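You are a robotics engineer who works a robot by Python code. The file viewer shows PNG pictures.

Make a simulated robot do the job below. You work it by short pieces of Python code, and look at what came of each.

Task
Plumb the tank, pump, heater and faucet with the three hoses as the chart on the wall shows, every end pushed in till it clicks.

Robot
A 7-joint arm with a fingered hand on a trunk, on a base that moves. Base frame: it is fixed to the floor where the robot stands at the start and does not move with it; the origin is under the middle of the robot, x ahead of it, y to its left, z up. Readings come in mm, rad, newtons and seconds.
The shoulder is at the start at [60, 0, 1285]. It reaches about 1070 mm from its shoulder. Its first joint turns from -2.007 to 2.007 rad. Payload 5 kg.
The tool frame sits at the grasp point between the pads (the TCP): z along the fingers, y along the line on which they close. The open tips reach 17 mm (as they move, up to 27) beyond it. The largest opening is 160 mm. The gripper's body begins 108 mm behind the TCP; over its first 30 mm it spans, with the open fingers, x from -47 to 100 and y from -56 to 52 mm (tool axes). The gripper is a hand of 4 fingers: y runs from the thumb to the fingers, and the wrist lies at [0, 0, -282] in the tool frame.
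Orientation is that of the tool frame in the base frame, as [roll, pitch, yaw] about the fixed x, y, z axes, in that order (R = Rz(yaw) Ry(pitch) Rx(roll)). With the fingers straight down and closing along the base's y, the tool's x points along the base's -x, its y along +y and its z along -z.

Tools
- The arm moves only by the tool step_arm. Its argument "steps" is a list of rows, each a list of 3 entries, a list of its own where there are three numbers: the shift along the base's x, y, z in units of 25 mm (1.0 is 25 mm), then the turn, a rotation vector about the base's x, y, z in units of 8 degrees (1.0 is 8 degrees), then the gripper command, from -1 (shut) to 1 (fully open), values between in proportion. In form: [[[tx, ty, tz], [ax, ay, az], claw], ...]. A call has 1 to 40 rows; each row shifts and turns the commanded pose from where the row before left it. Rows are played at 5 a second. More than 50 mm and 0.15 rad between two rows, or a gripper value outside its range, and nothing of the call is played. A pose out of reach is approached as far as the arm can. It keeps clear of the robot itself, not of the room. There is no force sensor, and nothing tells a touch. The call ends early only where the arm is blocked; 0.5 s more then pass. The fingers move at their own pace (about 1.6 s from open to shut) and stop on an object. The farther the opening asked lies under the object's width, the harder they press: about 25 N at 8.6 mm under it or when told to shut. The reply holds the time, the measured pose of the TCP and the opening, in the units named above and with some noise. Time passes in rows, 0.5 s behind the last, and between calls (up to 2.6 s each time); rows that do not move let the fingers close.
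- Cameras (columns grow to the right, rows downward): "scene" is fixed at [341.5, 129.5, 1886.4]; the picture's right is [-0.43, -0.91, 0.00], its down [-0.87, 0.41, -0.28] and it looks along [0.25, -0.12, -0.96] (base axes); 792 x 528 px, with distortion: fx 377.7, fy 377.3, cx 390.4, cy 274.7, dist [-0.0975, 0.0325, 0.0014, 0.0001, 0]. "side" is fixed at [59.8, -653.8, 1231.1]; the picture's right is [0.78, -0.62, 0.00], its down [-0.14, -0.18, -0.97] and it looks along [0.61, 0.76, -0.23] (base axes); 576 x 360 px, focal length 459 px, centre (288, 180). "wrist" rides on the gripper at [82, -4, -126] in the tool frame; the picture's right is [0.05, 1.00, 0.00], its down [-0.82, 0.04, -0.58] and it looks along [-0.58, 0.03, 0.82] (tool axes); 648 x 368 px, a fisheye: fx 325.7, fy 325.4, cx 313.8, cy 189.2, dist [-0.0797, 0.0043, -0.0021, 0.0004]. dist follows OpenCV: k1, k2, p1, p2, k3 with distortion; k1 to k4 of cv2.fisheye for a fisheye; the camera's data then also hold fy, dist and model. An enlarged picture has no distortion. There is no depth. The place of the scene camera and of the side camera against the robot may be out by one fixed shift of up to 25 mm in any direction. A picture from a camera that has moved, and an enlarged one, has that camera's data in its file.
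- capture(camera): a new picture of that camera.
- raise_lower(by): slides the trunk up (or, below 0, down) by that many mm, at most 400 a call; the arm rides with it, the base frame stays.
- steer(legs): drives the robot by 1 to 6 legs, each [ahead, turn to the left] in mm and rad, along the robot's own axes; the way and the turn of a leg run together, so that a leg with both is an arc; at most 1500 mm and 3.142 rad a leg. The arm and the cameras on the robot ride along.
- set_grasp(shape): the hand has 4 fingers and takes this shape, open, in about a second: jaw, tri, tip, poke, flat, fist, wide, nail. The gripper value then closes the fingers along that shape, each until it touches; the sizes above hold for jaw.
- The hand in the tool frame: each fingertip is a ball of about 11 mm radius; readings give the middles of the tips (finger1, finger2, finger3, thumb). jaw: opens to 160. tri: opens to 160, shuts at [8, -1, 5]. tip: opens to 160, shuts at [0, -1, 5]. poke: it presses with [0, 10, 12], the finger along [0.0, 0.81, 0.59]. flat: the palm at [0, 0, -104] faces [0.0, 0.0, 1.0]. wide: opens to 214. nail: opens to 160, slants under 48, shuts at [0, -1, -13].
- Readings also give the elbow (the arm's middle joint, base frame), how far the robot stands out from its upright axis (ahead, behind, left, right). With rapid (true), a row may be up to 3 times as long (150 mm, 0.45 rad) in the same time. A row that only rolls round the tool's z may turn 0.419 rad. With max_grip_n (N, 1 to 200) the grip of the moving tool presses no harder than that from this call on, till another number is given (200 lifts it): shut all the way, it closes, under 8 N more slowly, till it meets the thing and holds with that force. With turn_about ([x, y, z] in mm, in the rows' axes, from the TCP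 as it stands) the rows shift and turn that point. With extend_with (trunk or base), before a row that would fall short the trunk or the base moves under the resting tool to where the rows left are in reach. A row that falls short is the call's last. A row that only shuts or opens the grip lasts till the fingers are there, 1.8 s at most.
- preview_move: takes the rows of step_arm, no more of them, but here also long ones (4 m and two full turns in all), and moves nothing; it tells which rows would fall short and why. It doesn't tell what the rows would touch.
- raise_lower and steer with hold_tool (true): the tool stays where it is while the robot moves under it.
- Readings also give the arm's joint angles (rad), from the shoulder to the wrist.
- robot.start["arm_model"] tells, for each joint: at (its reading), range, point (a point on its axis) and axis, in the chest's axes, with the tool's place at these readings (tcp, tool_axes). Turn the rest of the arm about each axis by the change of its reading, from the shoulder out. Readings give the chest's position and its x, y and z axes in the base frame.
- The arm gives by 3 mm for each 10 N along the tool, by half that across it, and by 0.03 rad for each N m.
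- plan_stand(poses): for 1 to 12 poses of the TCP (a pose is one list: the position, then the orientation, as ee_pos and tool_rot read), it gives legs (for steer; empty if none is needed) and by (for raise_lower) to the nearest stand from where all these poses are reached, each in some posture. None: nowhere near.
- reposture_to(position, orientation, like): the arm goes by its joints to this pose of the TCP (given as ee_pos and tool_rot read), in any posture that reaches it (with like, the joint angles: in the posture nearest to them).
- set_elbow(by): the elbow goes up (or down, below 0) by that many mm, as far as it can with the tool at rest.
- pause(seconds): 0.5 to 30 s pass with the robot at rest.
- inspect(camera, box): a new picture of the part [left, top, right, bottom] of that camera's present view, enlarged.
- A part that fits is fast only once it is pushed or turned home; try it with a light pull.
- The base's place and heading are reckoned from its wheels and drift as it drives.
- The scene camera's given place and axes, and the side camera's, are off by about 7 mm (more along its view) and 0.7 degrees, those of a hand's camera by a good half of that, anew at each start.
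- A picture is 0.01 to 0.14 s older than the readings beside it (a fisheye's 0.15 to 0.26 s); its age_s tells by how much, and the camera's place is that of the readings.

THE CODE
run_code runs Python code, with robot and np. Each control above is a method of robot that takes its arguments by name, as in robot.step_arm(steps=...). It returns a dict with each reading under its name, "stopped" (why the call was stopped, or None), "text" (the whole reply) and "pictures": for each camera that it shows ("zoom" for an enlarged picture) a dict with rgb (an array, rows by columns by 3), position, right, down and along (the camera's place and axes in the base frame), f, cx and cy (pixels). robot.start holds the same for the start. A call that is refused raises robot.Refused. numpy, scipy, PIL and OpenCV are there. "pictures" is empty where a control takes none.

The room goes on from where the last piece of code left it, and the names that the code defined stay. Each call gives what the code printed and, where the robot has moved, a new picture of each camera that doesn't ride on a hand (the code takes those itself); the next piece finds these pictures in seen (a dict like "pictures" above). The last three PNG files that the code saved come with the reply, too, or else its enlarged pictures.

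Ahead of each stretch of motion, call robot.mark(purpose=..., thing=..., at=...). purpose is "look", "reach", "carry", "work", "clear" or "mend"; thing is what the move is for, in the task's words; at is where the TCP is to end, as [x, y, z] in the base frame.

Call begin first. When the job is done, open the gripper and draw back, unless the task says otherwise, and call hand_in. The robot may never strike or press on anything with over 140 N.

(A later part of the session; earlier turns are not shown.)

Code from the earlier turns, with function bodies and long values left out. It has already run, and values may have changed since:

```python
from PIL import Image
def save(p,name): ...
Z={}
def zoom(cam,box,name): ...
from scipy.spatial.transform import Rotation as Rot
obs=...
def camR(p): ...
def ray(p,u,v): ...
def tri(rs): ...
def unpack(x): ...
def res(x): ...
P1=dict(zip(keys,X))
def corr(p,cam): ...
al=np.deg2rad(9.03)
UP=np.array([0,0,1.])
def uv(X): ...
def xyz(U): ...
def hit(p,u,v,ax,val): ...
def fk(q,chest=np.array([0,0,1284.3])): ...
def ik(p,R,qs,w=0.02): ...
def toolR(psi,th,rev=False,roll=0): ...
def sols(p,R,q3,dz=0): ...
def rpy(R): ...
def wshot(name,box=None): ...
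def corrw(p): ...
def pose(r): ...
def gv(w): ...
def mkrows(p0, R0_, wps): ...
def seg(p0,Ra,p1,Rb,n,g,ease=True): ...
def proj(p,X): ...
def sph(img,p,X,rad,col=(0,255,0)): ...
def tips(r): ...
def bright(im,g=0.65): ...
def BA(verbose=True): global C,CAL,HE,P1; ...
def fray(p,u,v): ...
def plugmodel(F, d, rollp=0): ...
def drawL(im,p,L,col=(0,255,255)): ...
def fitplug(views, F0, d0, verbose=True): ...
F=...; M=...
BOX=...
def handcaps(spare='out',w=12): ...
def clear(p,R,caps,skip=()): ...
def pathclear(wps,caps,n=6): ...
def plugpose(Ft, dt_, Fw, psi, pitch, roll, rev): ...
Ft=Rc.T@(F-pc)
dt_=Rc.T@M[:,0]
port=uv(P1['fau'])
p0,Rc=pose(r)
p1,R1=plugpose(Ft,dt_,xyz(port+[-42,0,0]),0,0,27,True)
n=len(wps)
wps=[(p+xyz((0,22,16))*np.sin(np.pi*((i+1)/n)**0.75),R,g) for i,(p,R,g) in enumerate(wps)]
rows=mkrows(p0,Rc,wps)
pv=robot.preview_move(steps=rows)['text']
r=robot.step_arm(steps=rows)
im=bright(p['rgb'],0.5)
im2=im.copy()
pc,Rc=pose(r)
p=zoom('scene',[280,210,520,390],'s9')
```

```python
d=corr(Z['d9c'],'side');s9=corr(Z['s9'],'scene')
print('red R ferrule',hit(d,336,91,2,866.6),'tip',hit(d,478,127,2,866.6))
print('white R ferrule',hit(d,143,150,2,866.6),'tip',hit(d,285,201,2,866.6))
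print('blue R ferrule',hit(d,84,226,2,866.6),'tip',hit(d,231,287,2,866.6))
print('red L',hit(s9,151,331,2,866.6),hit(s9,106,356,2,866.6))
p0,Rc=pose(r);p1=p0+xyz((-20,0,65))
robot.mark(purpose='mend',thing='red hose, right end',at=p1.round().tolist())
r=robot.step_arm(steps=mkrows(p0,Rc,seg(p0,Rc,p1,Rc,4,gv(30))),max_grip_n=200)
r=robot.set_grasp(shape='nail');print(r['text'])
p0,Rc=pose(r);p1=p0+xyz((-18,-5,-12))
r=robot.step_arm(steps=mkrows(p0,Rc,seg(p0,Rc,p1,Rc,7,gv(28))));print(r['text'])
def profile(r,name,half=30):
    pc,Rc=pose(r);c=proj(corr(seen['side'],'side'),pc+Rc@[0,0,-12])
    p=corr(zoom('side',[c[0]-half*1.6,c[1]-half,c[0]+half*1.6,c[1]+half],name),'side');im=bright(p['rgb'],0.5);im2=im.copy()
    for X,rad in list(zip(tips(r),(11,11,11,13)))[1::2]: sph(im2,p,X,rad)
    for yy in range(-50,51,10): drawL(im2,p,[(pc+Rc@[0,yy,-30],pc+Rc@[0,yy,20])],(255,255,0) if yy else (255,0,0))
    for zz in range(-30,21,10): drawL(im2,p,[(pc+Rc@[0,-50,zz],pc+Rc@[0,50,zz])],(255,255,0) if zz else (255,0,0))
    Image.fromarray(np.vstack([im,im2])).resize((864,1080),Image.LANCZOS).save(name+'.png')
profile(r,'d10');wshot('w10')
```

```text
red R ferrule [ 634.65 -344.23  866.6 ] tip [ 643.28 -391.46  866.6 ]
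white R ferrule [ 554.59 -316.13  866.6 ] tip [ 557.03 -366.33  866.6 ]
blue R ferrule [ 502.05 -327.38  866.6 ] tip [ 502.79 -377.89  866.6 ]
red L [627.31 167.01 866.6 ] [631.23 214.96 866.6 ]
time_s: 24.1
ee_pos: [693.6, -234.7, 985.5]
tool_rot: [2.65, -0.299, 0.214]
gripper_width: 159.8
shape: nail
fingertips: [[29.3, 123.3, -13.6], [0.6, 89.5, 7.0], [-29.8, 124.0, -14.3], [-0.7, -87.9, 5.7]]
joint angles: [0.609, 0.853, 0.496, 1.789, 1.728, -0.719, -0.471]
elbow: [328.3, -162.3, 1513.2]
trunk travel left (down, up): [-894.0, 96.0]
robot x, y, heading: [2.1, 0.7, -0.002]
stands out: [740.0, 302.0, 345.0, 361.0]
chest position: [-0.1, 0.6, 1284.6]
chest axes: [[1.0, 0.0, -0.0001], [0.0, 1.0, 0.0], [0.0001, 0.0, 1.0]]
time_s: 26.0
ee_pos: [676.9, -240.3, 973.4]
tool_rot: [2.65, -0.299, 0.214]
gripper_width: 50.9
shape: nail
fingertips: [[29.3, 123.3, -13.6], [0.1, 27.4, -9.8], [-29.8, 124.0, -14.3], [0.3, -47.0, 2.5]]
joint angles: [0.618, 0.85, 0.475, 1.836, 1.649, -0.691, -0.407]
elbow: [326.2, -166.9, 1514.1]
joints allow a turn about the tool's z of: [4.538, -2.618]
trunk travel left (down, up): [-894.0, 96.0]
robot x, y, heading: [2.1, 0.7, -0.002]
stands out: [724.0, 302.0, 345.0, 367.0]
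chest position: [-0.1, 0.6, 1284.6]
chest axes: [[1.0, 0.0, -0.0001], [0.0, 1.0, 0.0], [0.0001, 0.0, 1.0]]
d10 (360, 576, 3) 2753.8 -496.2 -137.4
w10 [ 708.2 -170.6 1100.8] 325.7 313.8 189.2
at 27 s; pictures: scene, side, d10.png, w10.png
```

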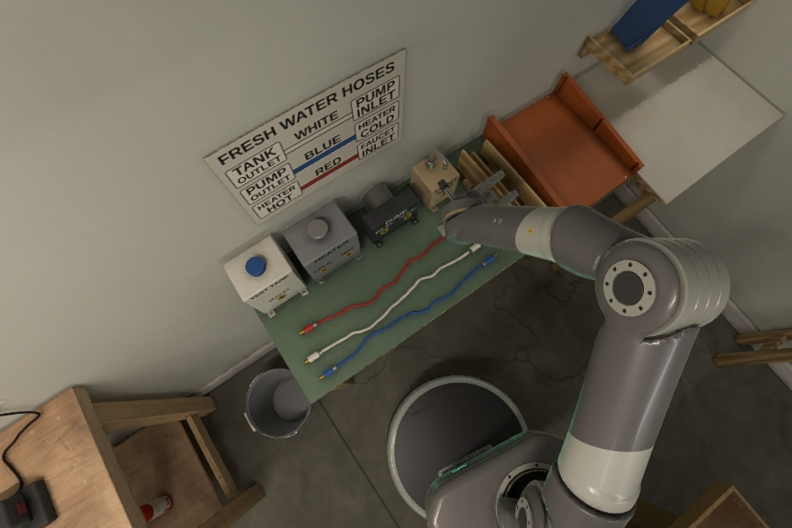

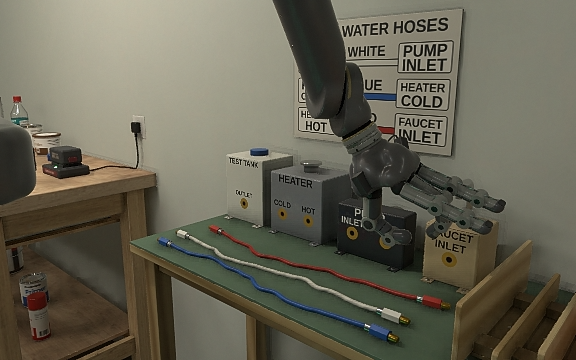

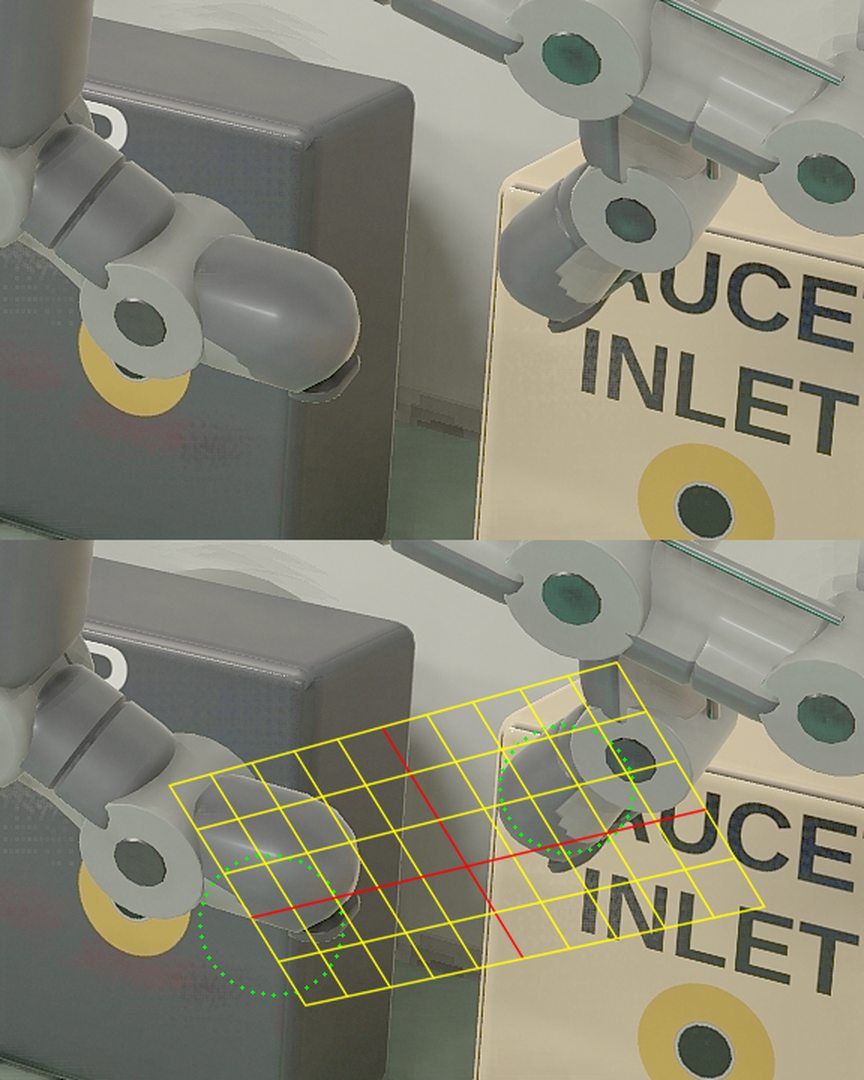

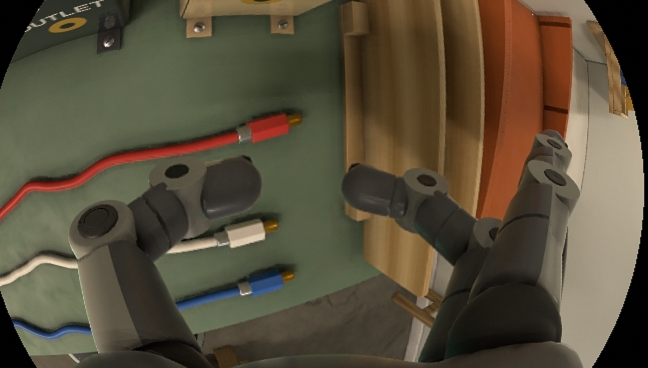

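```python
r=robot.pause(seconds=0.5);print(r['text'])
profile(r,'d10');wshot('w10');p=wshot('w10a',[190,120,410,250]);Image.fromarray(bright(p['rgb'],0.55)).save('w10a.png')
```

```text
time_s: 27.0
ee_pos: [677.0, -240.4, 973.5]
tool_rot: [2.65, -0.299, 0.214]
gripper_width: 29.4
shape: nail
fingertips: [[29.3, 123.3, -13.6], [-0.2, 24.8, -11.1], [-29.8, 124.0, -14.3], [0.4, -26.6, -13.4]]
joint angles: [0.618, 0.85, 0.475, 1.834, 1.649, -0.691, -0.407]
elbow: [326.2, -166.9, 1514.1]
trunk travel left (down, up): [-894.0, 96.0]
robot x, y, heading: [2.1, 0.7, -0.002]
stands out: [724.0, 302.0, 345.0, 368.0]
chest position: [-0.1, 0.6, 1284.6]
chest axes: [[1.0, 0.0, -0.0001], [0.0, 1.0, 0.0], [0.0001, 0.0, 1.0]]
d10 (360, 576, 3) 2753.8 -496.8 -137.4
w10 [ 708.2 -170.6 1100.8] 325.7 313.8 189.2
w10a [ 708.2 -170.6 1100.8] 892.6 368.7 336.8
at 27 s; pictures: scene, side, d10.png, w10.png, w10a.png
```

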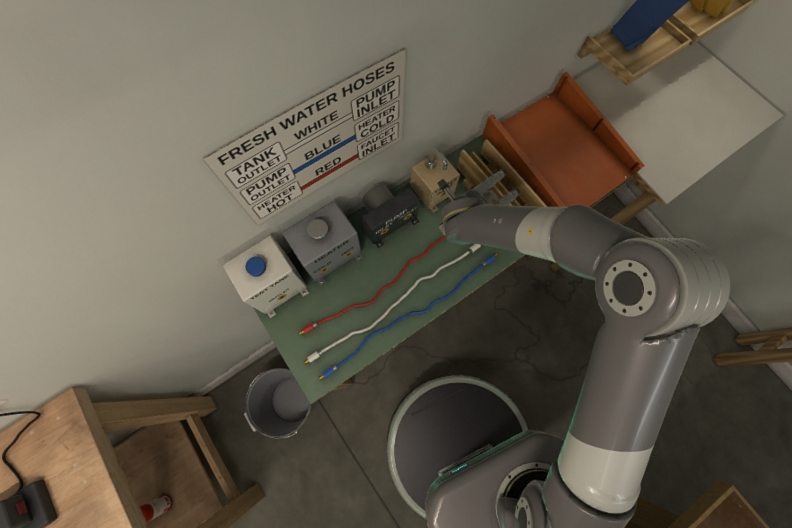

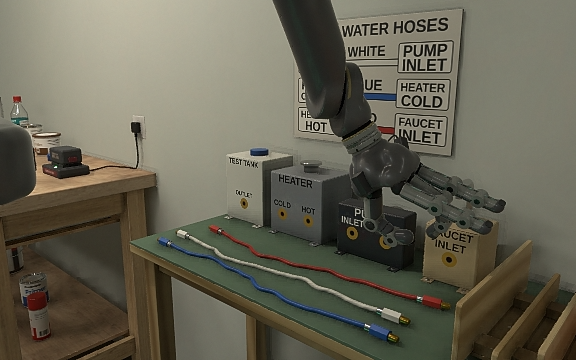

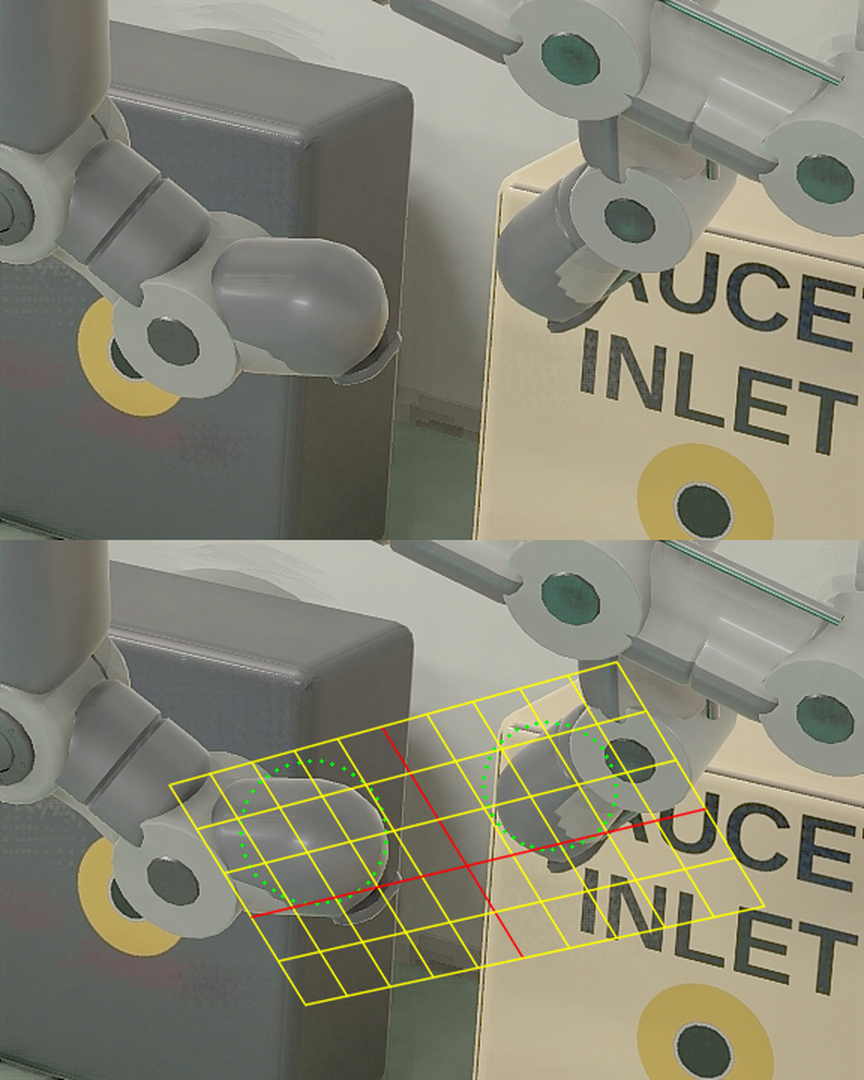

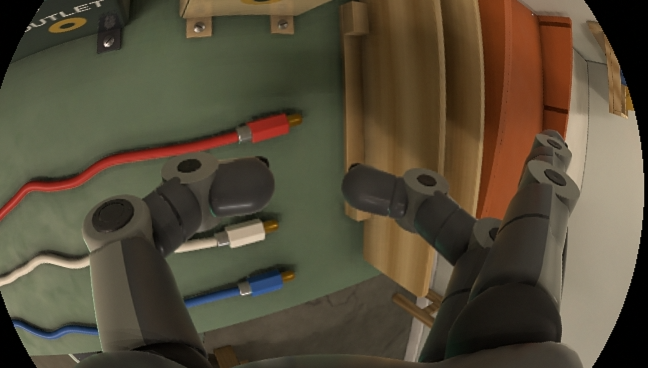

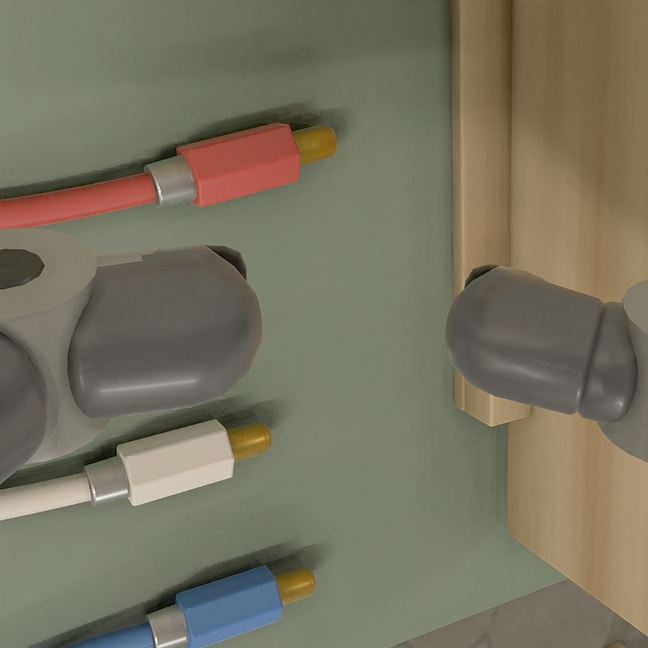

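```python
w=corrw(Z['w10a'])
print('white',hit(w,108,481,2,866.6),hit(w,270,436,2,866.6),'blue',hit(w,168,628,2,866.6),'red',hit(w,173,180,2,866.6),hit(w,335,140,2,866.6))
s9=corr(Z['s9'],'scene');print('edge',[hit(s9,*p,2,857.3) for p in [(760,130),(500,312),(260,478)]])
# joints of the tip shape at 30 mm opening, in the tool frame
w4=corrw(Z['w4']);Rm=Rc.T@camR(Z['w10']);tm=Rc.T@(Z['w10']['position']-pose(r)[0]);print(tm)
def tool_of(p):
    R=camR(p)@Rm.T;return np.array(p['position'])-R@tm,R
p4,R4=tool_of(Z['w4'])
for nm,px,xx in [('th DIP',(219,163),15),('th mid',(137,208),16),('f2 DIP',(410,168),12),('f2 PIP',(470,226),13)]:
    o,dd=fray(w4,*px);o=R4.T@(o-p4);dd=R4.T@dd;print(nm,o+dd*(xx-o[0])/dd[0])
PIN=np.array([0,-1,6.])
def pinchpose(U,psi,th,rev,roll):
    R=toolR(psi,th,rev,roll);return xyz(U)-R@PIN,R
p0,Rc=pose(r);pA,RA=pinchpose((559,-330,912),-87,54,True,3)
wps=seg(p0,Rc,pA,RA,16,gv(26));pathclear(wps[:5],handcaps('out',160));pathclear(wps,handcaps('out',30))
rows=mkrows(p0,Rc,wps);print(max(np.linalg.norm(x[1]) for x in rows)*np.deg2rad(8));print(robot.preview_move(steps=rows)['text'])
```

```text
white [ 554.59 -318.18  866.6 ] [ 556.05 -367.73  866.6 ] blue [ 500.85 -329.55  866.6 ] red [ 636.72 -346.1   866.6 ] [ 643.17 -394.86  866.6 ]
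edge [array([ 453.35, -449.26,  857.3 ]), array([ 452.85, -121.53,  857.3 ]), array([453.94, 155.2 , 857.3 ])]
[  80.8    -3.17 -124.55]
th DIP [ 15.   -34.75 -19.59]
th mid [ 16.   -57.52 -51.84]
f2 DIP [ 12.    44.74 -11.75]
f2 PIP [ 13.    58.16 -50.8 ]
[(('f2', 'board'), np.float64(39.1), 3), (('spare-30', 'board'), np.float64(45.1), 4), (('thumb', 'table'), np.float64(45.8), 4), (('spare+30', 'board'), np.float64(66.1), 4), (('thumb', 'pump'), np.float64(67.3), 4), (('thumb', 'faucet'), np.float64(71.7), 4)]
[(('spare-30', 'table'), np.float64(39.7), 15), (('thumb', 'table'), np.float64(42.5), 15), (('spare-30', 'board'), np.float64(45.1), 4), (('f2', 'table'), np.float64(45.1), 15), (('spare+30', 'board'), np.float64(57.7), 7), (('f2', 'board'), np.float64(73.2), 0)]
0.1135460766906281
every row is in reach
fingertips at the last pose, as now bent (base frame): [[484.0, -268.0, 954.0], [575.0, -231.0, 924.0], [473.0, -233.0, 906.0], [626.0, -219.0, 922.0]]
at 27 s; pictures: scene, side
```

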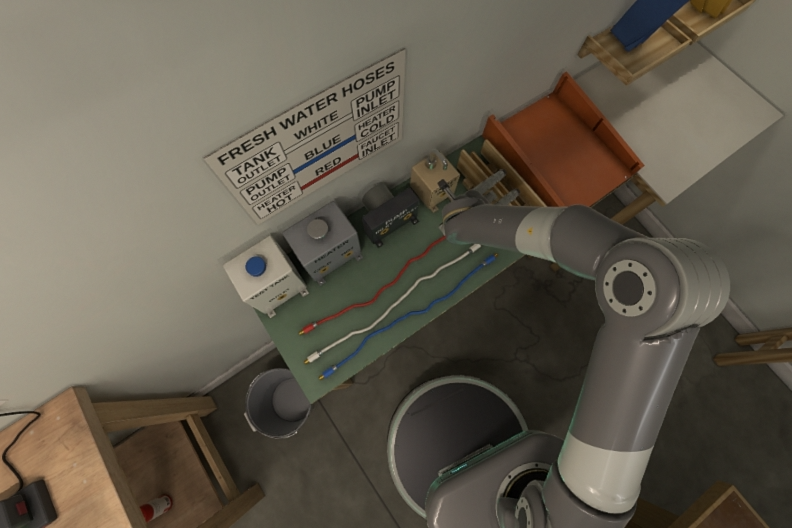

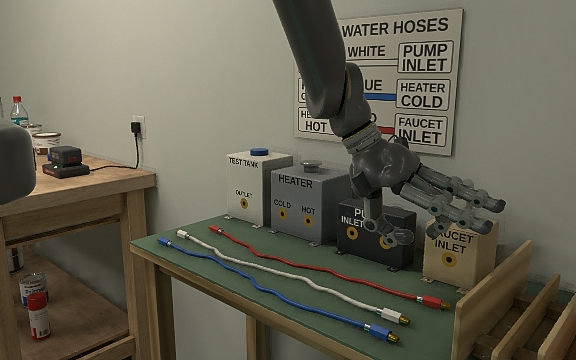

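```python
robot.mark(purpose='reach',thing='white hose, right end',at=pA.round().tolist())
r=robot.set_grasp(shape='tip')
r=robot.step_arm(steps=rows);print(r['text'])
def err(r,p,R): print('err',uv(r['ee_pos'])-uv(p),uv(Rot.from_matrix(pose(r)[1]@R.T).as_rotvec())*1000,'chest tilt',np.array(r['chest axes'])[2][:2]*1000,'width',r['gripper_width'])
err(r,pA,RA)
def show(name,g=0.65): Image.fromarray(bright(Z[name]['rgb'],g)).save(name+'.png')
wshot('w11a',[220,90,440,290]);show('w11a');zoom('side',[290,200,470,350],'d11');show('d11')
```

```text
time_s: 31.6
ee_pos: [601.5, -235.9, 915.0]
tool_rot: [3.05, -0.938, -1.284]
gripper_width: 27.0
shape: tip
fingertips: [[29.7, 124.8, -15.1], [0.4, 23.4, 6.3], [-30.4, 122.3, -11.9], [-0.5, -25.7, 4.1]]
joint angles: [0.264, 1.07, 0.283, 1.819, 1.801, -1.325, 1.506]
elbow: [411.6, -85.3, 1438.8]
joints allow a turn about the tool's z of: [1.571, -4.538]
trunk travel left (down, up): [-894.0, 96.0]
robot x, y, heading: [2.1, 0.7, -0.002]
stands out: [676.0, 302.0, 345.0, 345.0]
chest position: [-0.3, 0.4, 1284.6]
chest axes: [[1.0, 0.0, 0.0001], [0.0, 1.0, 0.0002], [-0.0001, -0.0002, 1.0]]
err [-0.91 -2.19 -0.57] [2.37 1.89 2.77] chest tilt [-0.1 -0.2] width 27.0
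w11a [ 601.5 -183.8 1052.9] 870.6 270.9 321.1
d11 (360, 576, 3) 1101.5 67.2 -48.0
at 32 s; pictures: scene, side, w11a.png, d11.png
```

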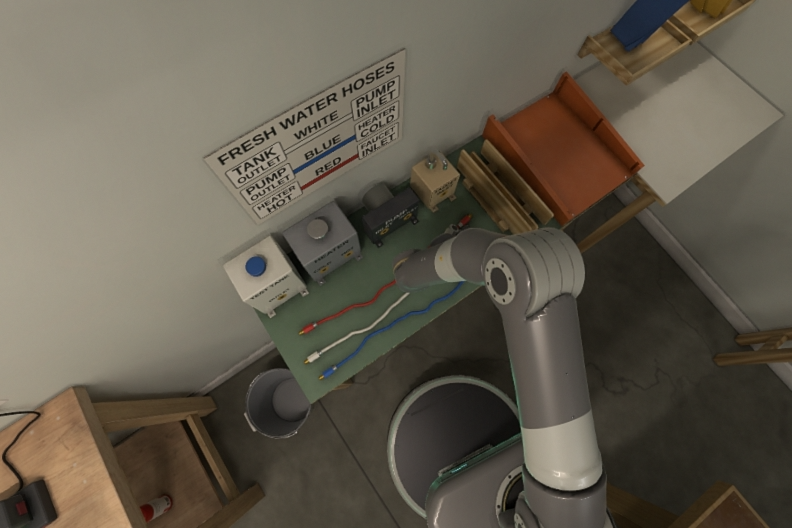

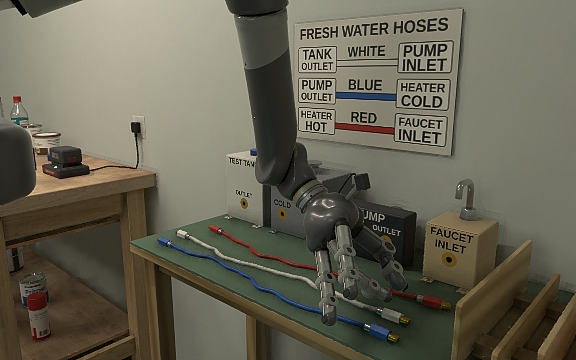

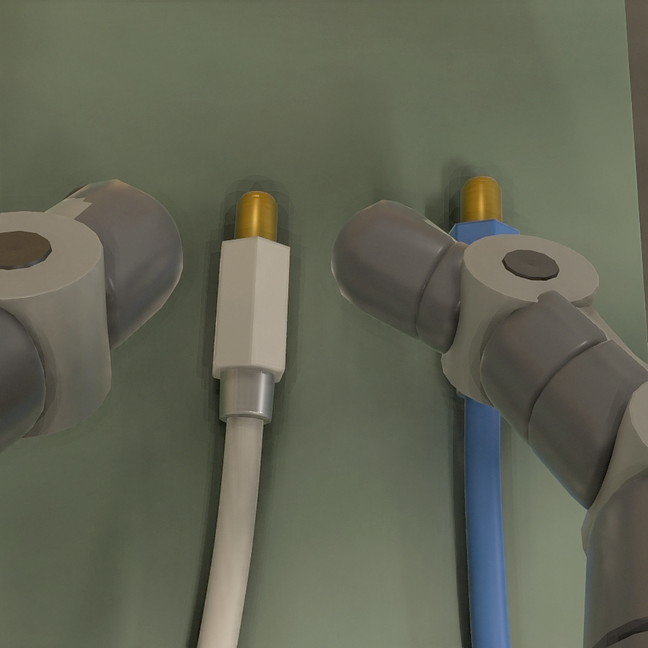

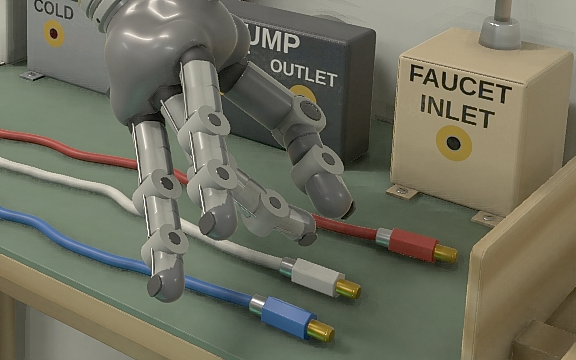

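```python
w=corrw(Z['w11a'])
def ridge(w,pf,pr,z=866.6):
    a_=hit(w,*pf,2,z+9.24);b_=hit(w,*pr,2,z+9.24);dd=a_-b_
    print('front',a_[:2],'rear',b_[:2],'len %.1f psi %.1f'%(np.linalg.norm(dd),np.degrees(np.arctan2(dd[1],dd[0]))));return a_,b_
ridge(w,(257,237),(252,366));print('tip',hit(w,258,196,2,866.6),'ferr rear',hit(w,244,420,2,866.6),'blue tip',hit(w,481,181,2,866.6),'edge',hit(w,626,5,2,857.3),hit(w,646,290,2,857.3))
pc,Rc=pose(r)
for nm,px,xx in [('th DIP',(20,249),15),('f2 DIP',(531,265),12),('f2 DIP outer',(599,275),12),('f2 DIP inner',(464,258),12),('th in',(183,250),0),('f2 in',(332,257),0)]:
    o,dd=ray(w,*px);o=Rc.T@(o-pc);dd=Rc.T@dd;print(nm,o+dd*(xx-o[0])/dd[0])
def cyl(c,rad,hw):
    return np.array([[x,c[0]+rad*np.cos(a),c[1]+rad*np.sin(a)] for x in (-hw,0,hw) for a in np.linspace(0,2*np.pi,24,endpoint=False)])
for U,th,ro in [((557,-332,875),54,2),((557,-332,873),50,1),((536,-332,871.5),54,-5)]:
    p,R=pinchpose(U,-87,th,True,ro)
    X=np.array([uv(p+R@x) for x in cyl((44,-11),11,12)]);print('f2 DIP low',X[X[:,2].argmin()],'outer',X[X[:,0].argmin()])
    X=np.array([uv(p+R@np.array(x)) for x in [(-6,-26,24.5),(6,-26,24.5),(-5,22,20)]]);print('nails',X[:,2]-857.3)
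    print('spare',[uv(p+R@np.array(x)) for x in [(-30,124,-14),(-30,106,-33.5),(-30,79,-64)]])
```

```text
front [ 555.26 -353.7 ] rear [ 553.72 -323.8 ] len 29.9 psi -87.1
tip [ 555.53 -368.56  866.6 ] ferr rear [ 553.88 -314.03  866.6 ] blue tip [ 500.89 -379.96  866.6 ] edge [ 455.4  -447.61  857.3 ] [ 454.74 -359.98  857.3 ]
th DIP [ 15.   -33.99 -16.89]
f2 DIP [ 12.    42.89 -10.26]
f2 DIP outer [ 12.    52.94 -12.39]
f2 DIP inner [12.   32.62 -8.99]
th in [  0.   -12.7    9.96]
f2 in [ 0.   14.22  9.72]
f2 DIP low [ 511.25 -322.47  870.39] outer [ 500.03 -314.15  877.24]
nails [ 1.11 10.81  6.24]
spare [array([ 430.04, -304.79,  866.86]), array([ 447.58, -288.08,  877.68]), array([ 473.86, -261.99,  894.66])]
f2 DIP low [ 511.33 -322.07  868.45] outer [ 500.03 -314.22  875.71]
nails [-1.22  7.97  3.27]
spare [array([ 430.2 , -303.99,  865.06]), array([ 447.61, -288.12,  877.28]), array([ 473.69, -263.36,  896.41])]
f2 DIP low [ 488.28 -322.27  861.39] outer [ 478.22 -328.32  886.24]
nails [ 0.71 10.38 -0.03]
spare [array([ 410.97, -304.69,  848.14]), array([ 427.05, -288.05,  861.13]), array([ 451.06, -262.08,  881.34])]
at 32 s; pictures: none, as the robot has not moved
```

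```python
p0,Rc=pose(r)
pB,RB=pinchpose((556,-332.5,877),-87,54,True,2)
pC,RC=pinchpose((543,-332.5,871.8),-87,54,True,-4)
wps=seg(p0,Rc,pB,RB,4,gv(26),False)+seg(pB,RB,pC,RC,4,gv(26),False)
robot.mark(purpose='reach',thing='white hose, right end',at=pC.round().tolist())
r=robot.step_arm(steps=mkrows(p0,Rc,wps));print(r['text']);err(r,pC,RC)
wshot('w12a',[220,70,440,290]);show('w12a');zoom('side',[330,275,450,350],'d12');show('d12')
```

```text
time_s: 33.7
ee_pos: [587.5, -237.4, 878.5]
tool_rot: [-3.025, -0.946, -1.454]
gripper_width: 26.7
shape: tip
fingertips: [[29.7, 124.8, -15.1], [0.7, 22.6, 6.1], [-30.4, 122.3, -11.9], [-0.5, -25.7, 4.1]]
joint angles: [0.248, 1.129, 0.237, 1.866, 1.646, -1.297, 1.759]
elbow: [417.0, -82.6, 1413.2]
joints allow a turn about the tool's z of: [1.222, -4.712]
trunk travel left (down, up): [-894.0, 96.0]
robot x, y, heading: [2.1, 0.7, -0.002]
stands out: [657.0, 302.0, 345.0, 345.0]
chest position: [0.0, 0.5, 1284.2]
chest axes: [[1.0, 0.0002, 0.0003], [-0.0002, 1.0, -0.0003], [-0.0003, 0.0003, 1.0]]
err [1.45 1.05 3.25] [-6.82  1.36  1.08] chest tilt [-0.3  0.3] width 26.7
w12a [ 570.2 -184.  1017.1] 848.7 271.1 354.0
d12 (360, 576, 3) 2203.0 -201.6 -456.0
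at 34 s; pictures: scene, side, w12a.png, d12.png
```

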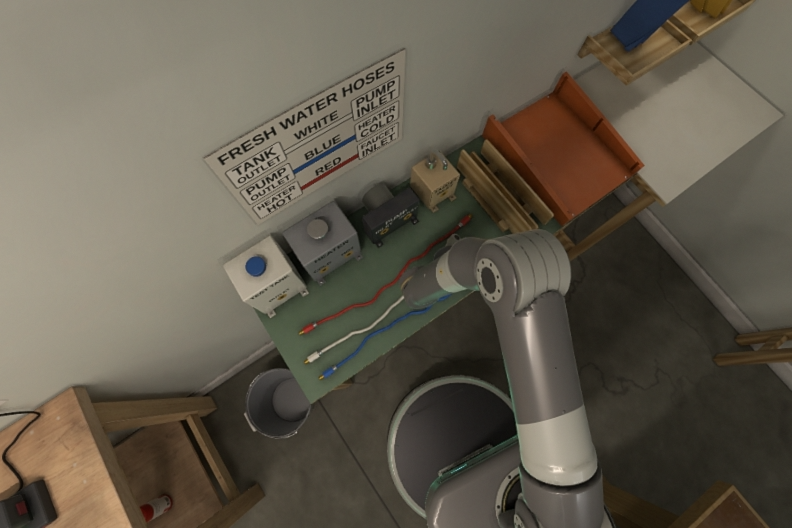

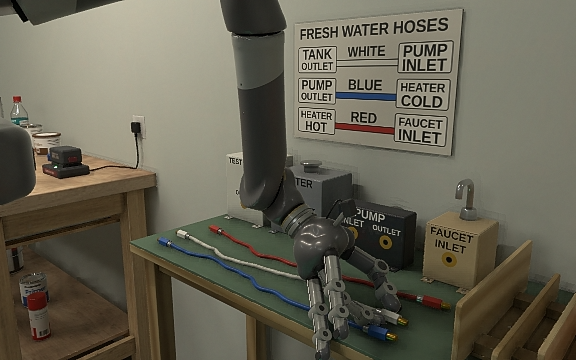

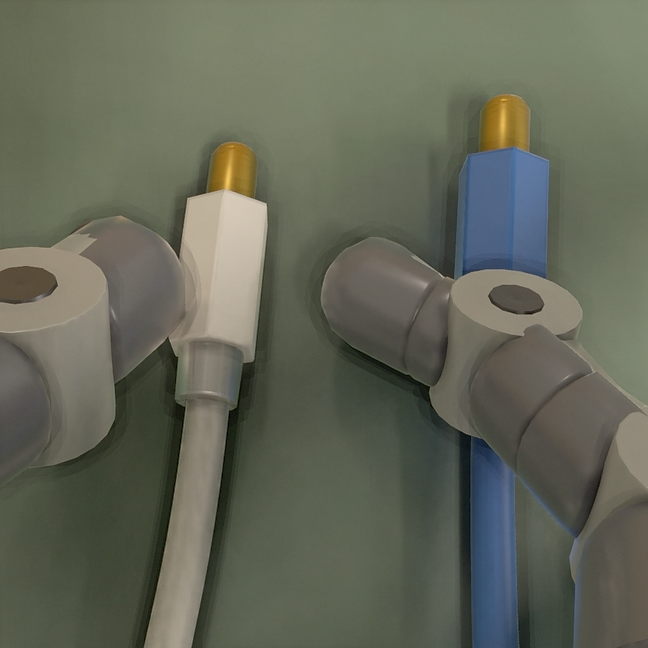

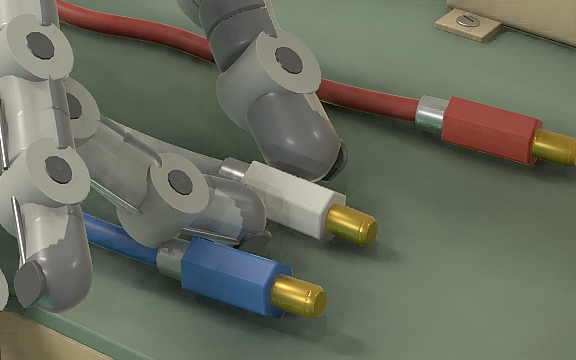

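```python
w=corrw(Z['w12a']);ridge(w,(224,190),(206,341))
r=robot.step_arm(steps=[[(xyz((2,0,0))/25).tolist(),[0,0,0],gv(18)],[[0,0,0],[0,0,0],gv(18)]]);print(r['fingertips']);err(r,pC+xyz((2,0,0)),RC);print([uv(t) for t in tips(r)])
wshot('w13a',[240,90,400,250]);show('w13a');zoom('side',[360,295,424,335],'d13');show('d13')
```

```text
front [ 550.32 -350.96] rear [ 550.6  -320.12] len 30.8 psi -90.5
[[30.1, 113.5, -3.9], [-0.3, 11.4, 4.5], [-30.9, 111.8, -4.7], [0.4, -19.3, 2.7]]
err [-0.56  0.95  2.25] [-6.84  0.78 -1.11] chest tilt [-0.4  0.2] width 16.8
[array([ 428.77, -347.05,  896.39]), array([ 531.96, -330.82,  873.86]), array([ 431.96, -310.67,  847.5 ]), array([ 562.38, -328.19,  877.58])]
w13a [ 571.9 -185.4 1015.5] 1233.4 297.4 405.4
d13 (360, 576, 3) 4130.6 -648.0 -1035.0
at 35 s; pictures: scene, side, w13a.png, d13.png
```

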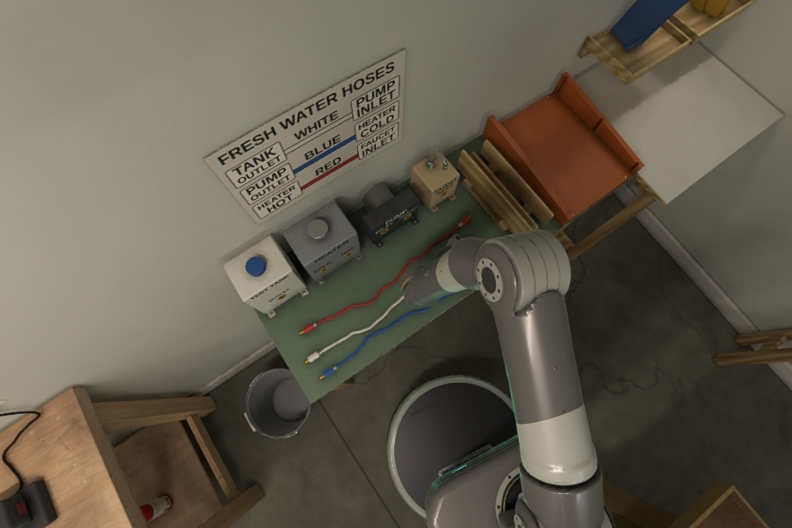

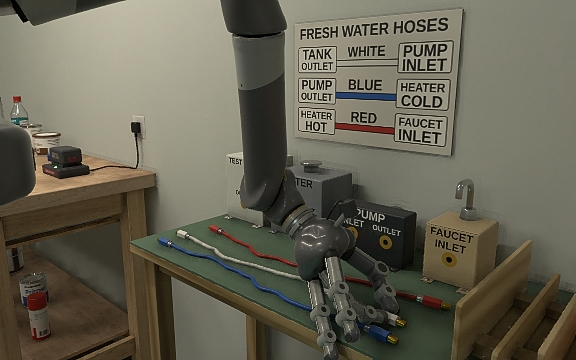

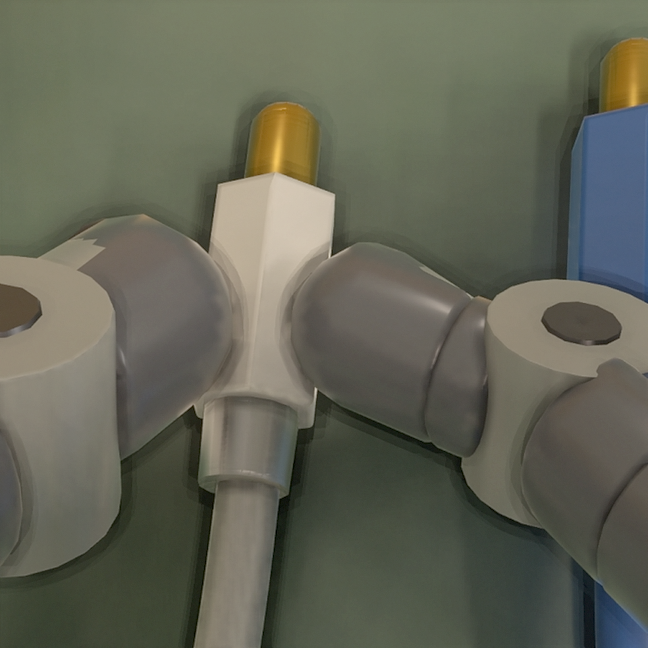

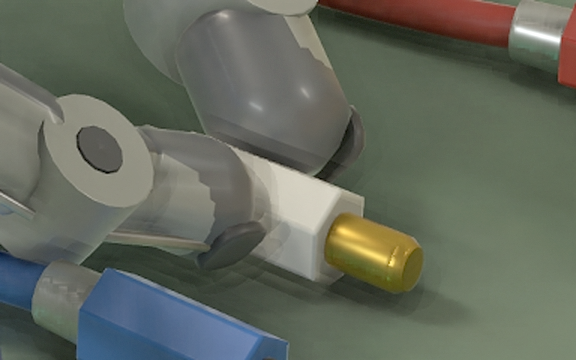

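```python
r=robot.pause(seconds=1);print(r['fingertips']);err(r,pC+xyz((2,0,0)),RC);print([uv(t) for t in tips(r)])
wshot('w14a',[240,90,400,250]);show('w14a');zoom('side',[360,295,424,335],'d14');show('d14')
```

```text
[[29.3, 116.3, -7.4], [-0.5, 16.5, 5.4], [-30.2, 116.5, -9.0], [0.0, -21.1, 3.6]]
err [-0.41  0.62  1.85] [-6.97 -2.14 -1.06] chest tilt [0.  0.1] width 18.1
[array([ 425.81, -344.22,  896.84]), array([ 527.12, -332.03,  872.38]), array([ 427.14, -308.18,  849.5 ]), array([ 564.41, -328.92,  876.52])]
w14a [ 571.3 -186.1 1013.7] 1233.4 297.4 405.4
d14 (360, 576, 3) 4130.6 -648.0 -1035.0
at 36 s; pictures: scene, side, w14a.png, d14.png
```

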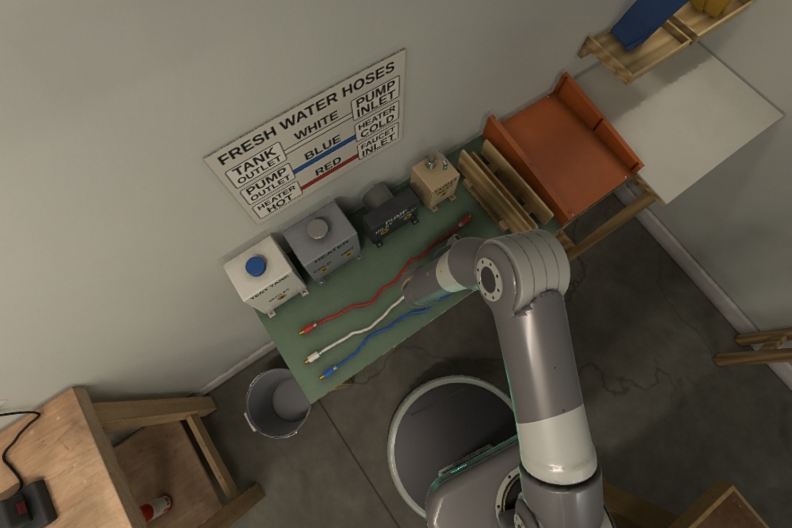

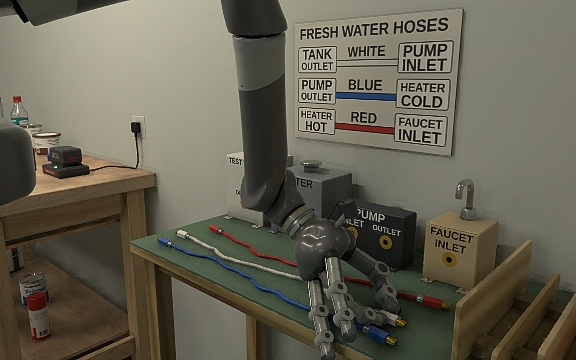

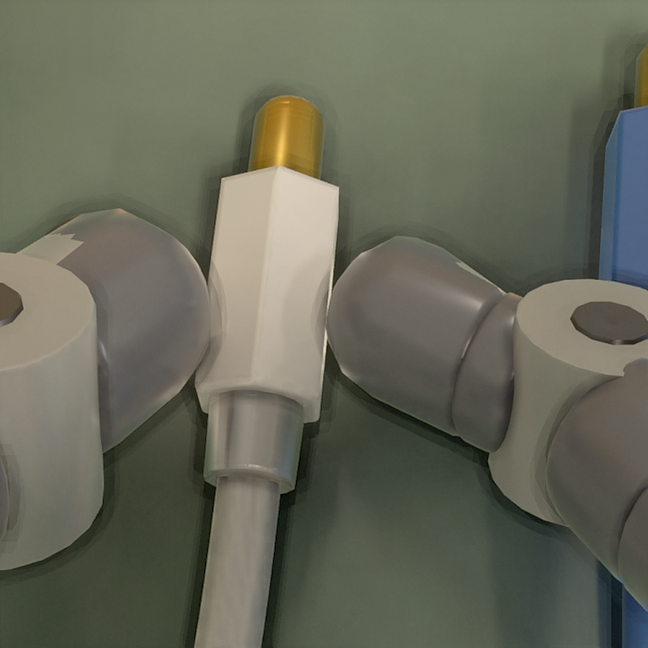

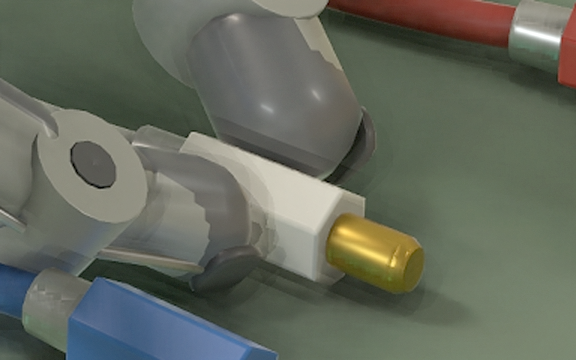

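```python
r=robot.step_arm(steps=[[[0,0,-2.5/25],[0,0,0],gv(18)],[[0,0,0],[0,0,0],gv(18)],[[0,0,0],[0,0,0],-1],[[0,0,0],[0,0,0],-1],[[0,0,0],[0,0,0],-1],[[0,0,0],[0,0,0],-1]],max_grip_n=6)
print(r['time_s'],r['fingertips']);err(r,pC+xyz((2,0,0)),RC);print([uv(t) for t in tips(r)])
wshot('w15a',[240,90,400,250]);show('w15a');zoom('side',[360,295,424,335],'d15');show('d15')
```

```text
37.2 [[30.5, 108.1, -1.0], [0.0, 13.5, 5.4], [-30.7, 106.5, -1.8], [-0.1, -20.5, 3.0]]
err [-2.35  1.14 -0.55] [-9.79  2.08 -1.73] chest tilt [-0.6  0.2] width 15.3
[array([ 432.59, -349.05,  892.81]), array([ 528.13, -331.66,  870.67]), array([ 435.65, -312.7 ,  843.63]), array([ 561.82, -327.91,  874.26])]
w15a [ 570.1 -186.9 1014.2] 1233.4 297.4 405.4
d15 (360, 576, 3) 4130.6 -648.0 -1035.0
at 37 s; pictures: scene, side, w15a.png, d15.png
```

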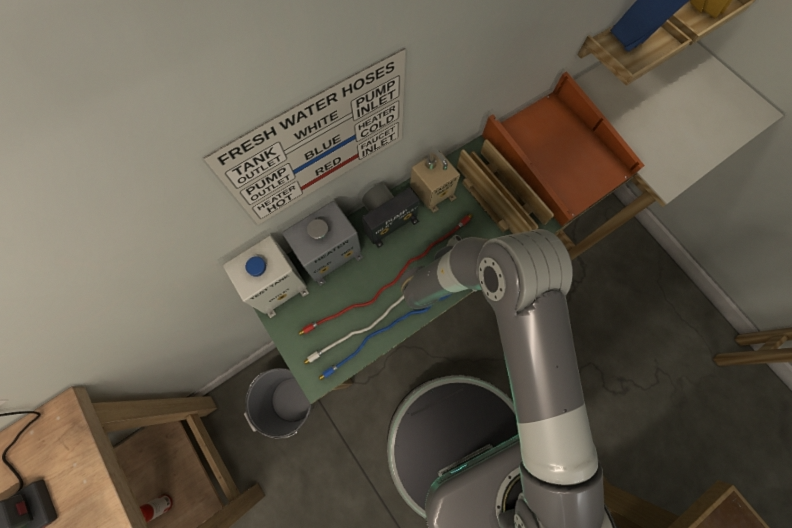

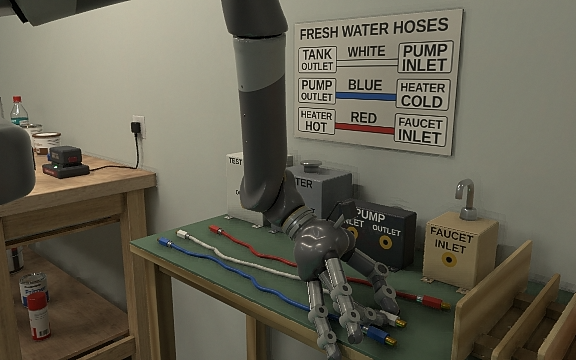

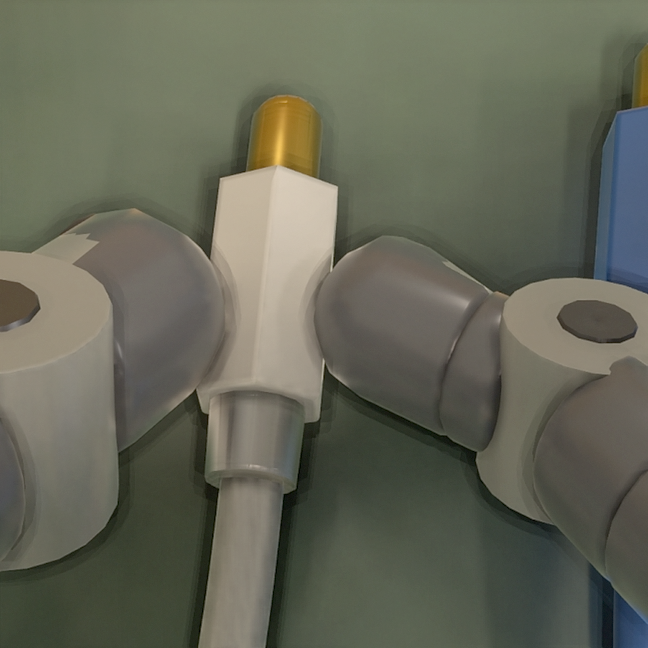

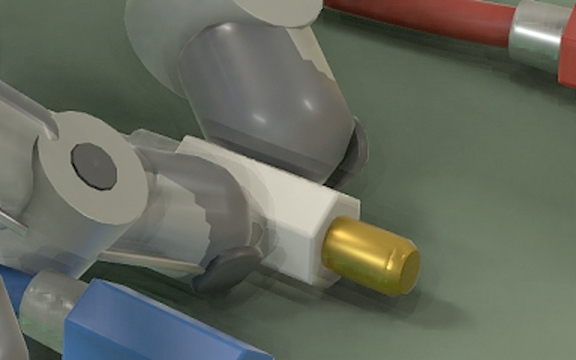

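```python
p0,Rc=pose(r);pD=p0+np.array([0,0,32.])
robot.mark(purpose='carry',thing='white hose, right end to the pump inlet',at=pD.round().tolist())
r=robot.step_arm(steps=[[[0,0,z/25],[0,0,0],-1] for z in (4,6,8,8,6)])
print(r['time_s'],r['fingertips']);err(r,pD,RC);print([uv(t) for t in tips(r)])
wshot('w16a',[240,90,400,250]);show('w16a');zoom('side',[350,275,430,325],'d16');show('d16')
```

```text
38.7 [[29.3, 95.9, 4.6], [0.3, 8.0, 3.4], [-30.1, 94.7, 4.1], [0.0, -13.9, 1.5]]
err [ 2.43 -1.3  -0.8 ] [-5.03 -3.41  0.55] chest tilt [0.1 0. ] width 6.7
[array([ 447.64, -353.86,  919.96]), array([ 535.89, -331.23,  903.58]), array([ 450.46, -318.59,  872.23]), array([ 557.55, -328.35,  906.04])]
w16a [ 573.3 -186.2 1044.4] 1233.4 297.4 405.4
d16 (360, 576, 3) 3304.5 -446.4 -684.0
at 39 s; pictures: scene, side, w16a.png, d16.png
```

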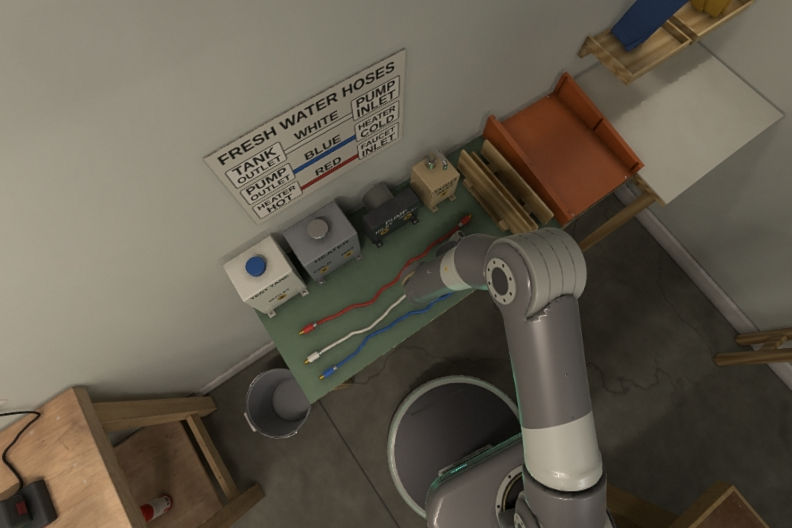

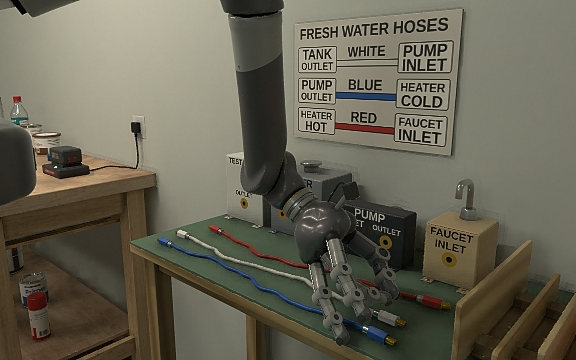

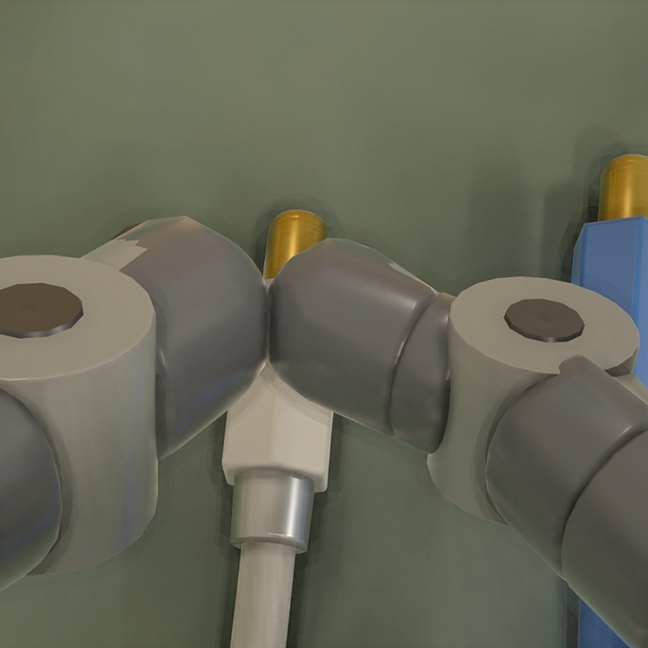

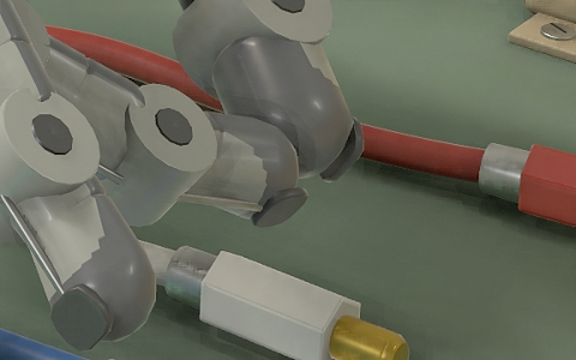

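```python
w=corrw(Z['w16a']);print(hit(w,297,214,2,866.6),hit(w,270,545,2,866.6))
PIN=np.array([0,-0.5,-11.])
pA,RA=pinchpose((549,-332,912),-89,30,True,1.5)
robot.mark(purpose='mend',thing='white hose, right end',at=pA.round().tolist())
r=robot.set_grasp(shape='nail')
p0,Rc=pose(r)
wps=seg(p0,Rc,pA,RA,10,gv(27));wps=[(p+np.array([0,0,14])*np.sin(np.pi*(i+1)/10),R,g) for i,(p,R,g) in enumerate(wps)]
r=robot.step_arm(steps=mkrows(p0,Rc,wps)+[[[0,0,0],[0,0,0],gv(27)]],max_grip_n=8);print(r['time_s'],r['fingertips']);err(r,pA,RA)
wshot('w17a',[200,90,440,290]);show('w17a');zoom('side',[330,265,450,340],'d17');show('d17')
```

```text
[ 546.98 -365.71  866.6 ] [ 546.8  -310.88  866.6 ]
42.3 [[30.1, 125.1, -14.8], [-0.2, 23.8, -12.1], [-29.8, 123.9, -15.5], [-0.8, -27.6, -13.8]]
err [-0.18  0.3   0.21] [ 7.42 -0.29  6.94] chest tilt [ 0.1 -0.1] width 30.0
w17a [ 604.1 -254.5 1049.9] 792.1 304.9 321.3
d17 (360, 576, 3) 2203.0 -201.6 -408.0
at 42 s; pictures: scene, side, w17a.png, d17.png
```

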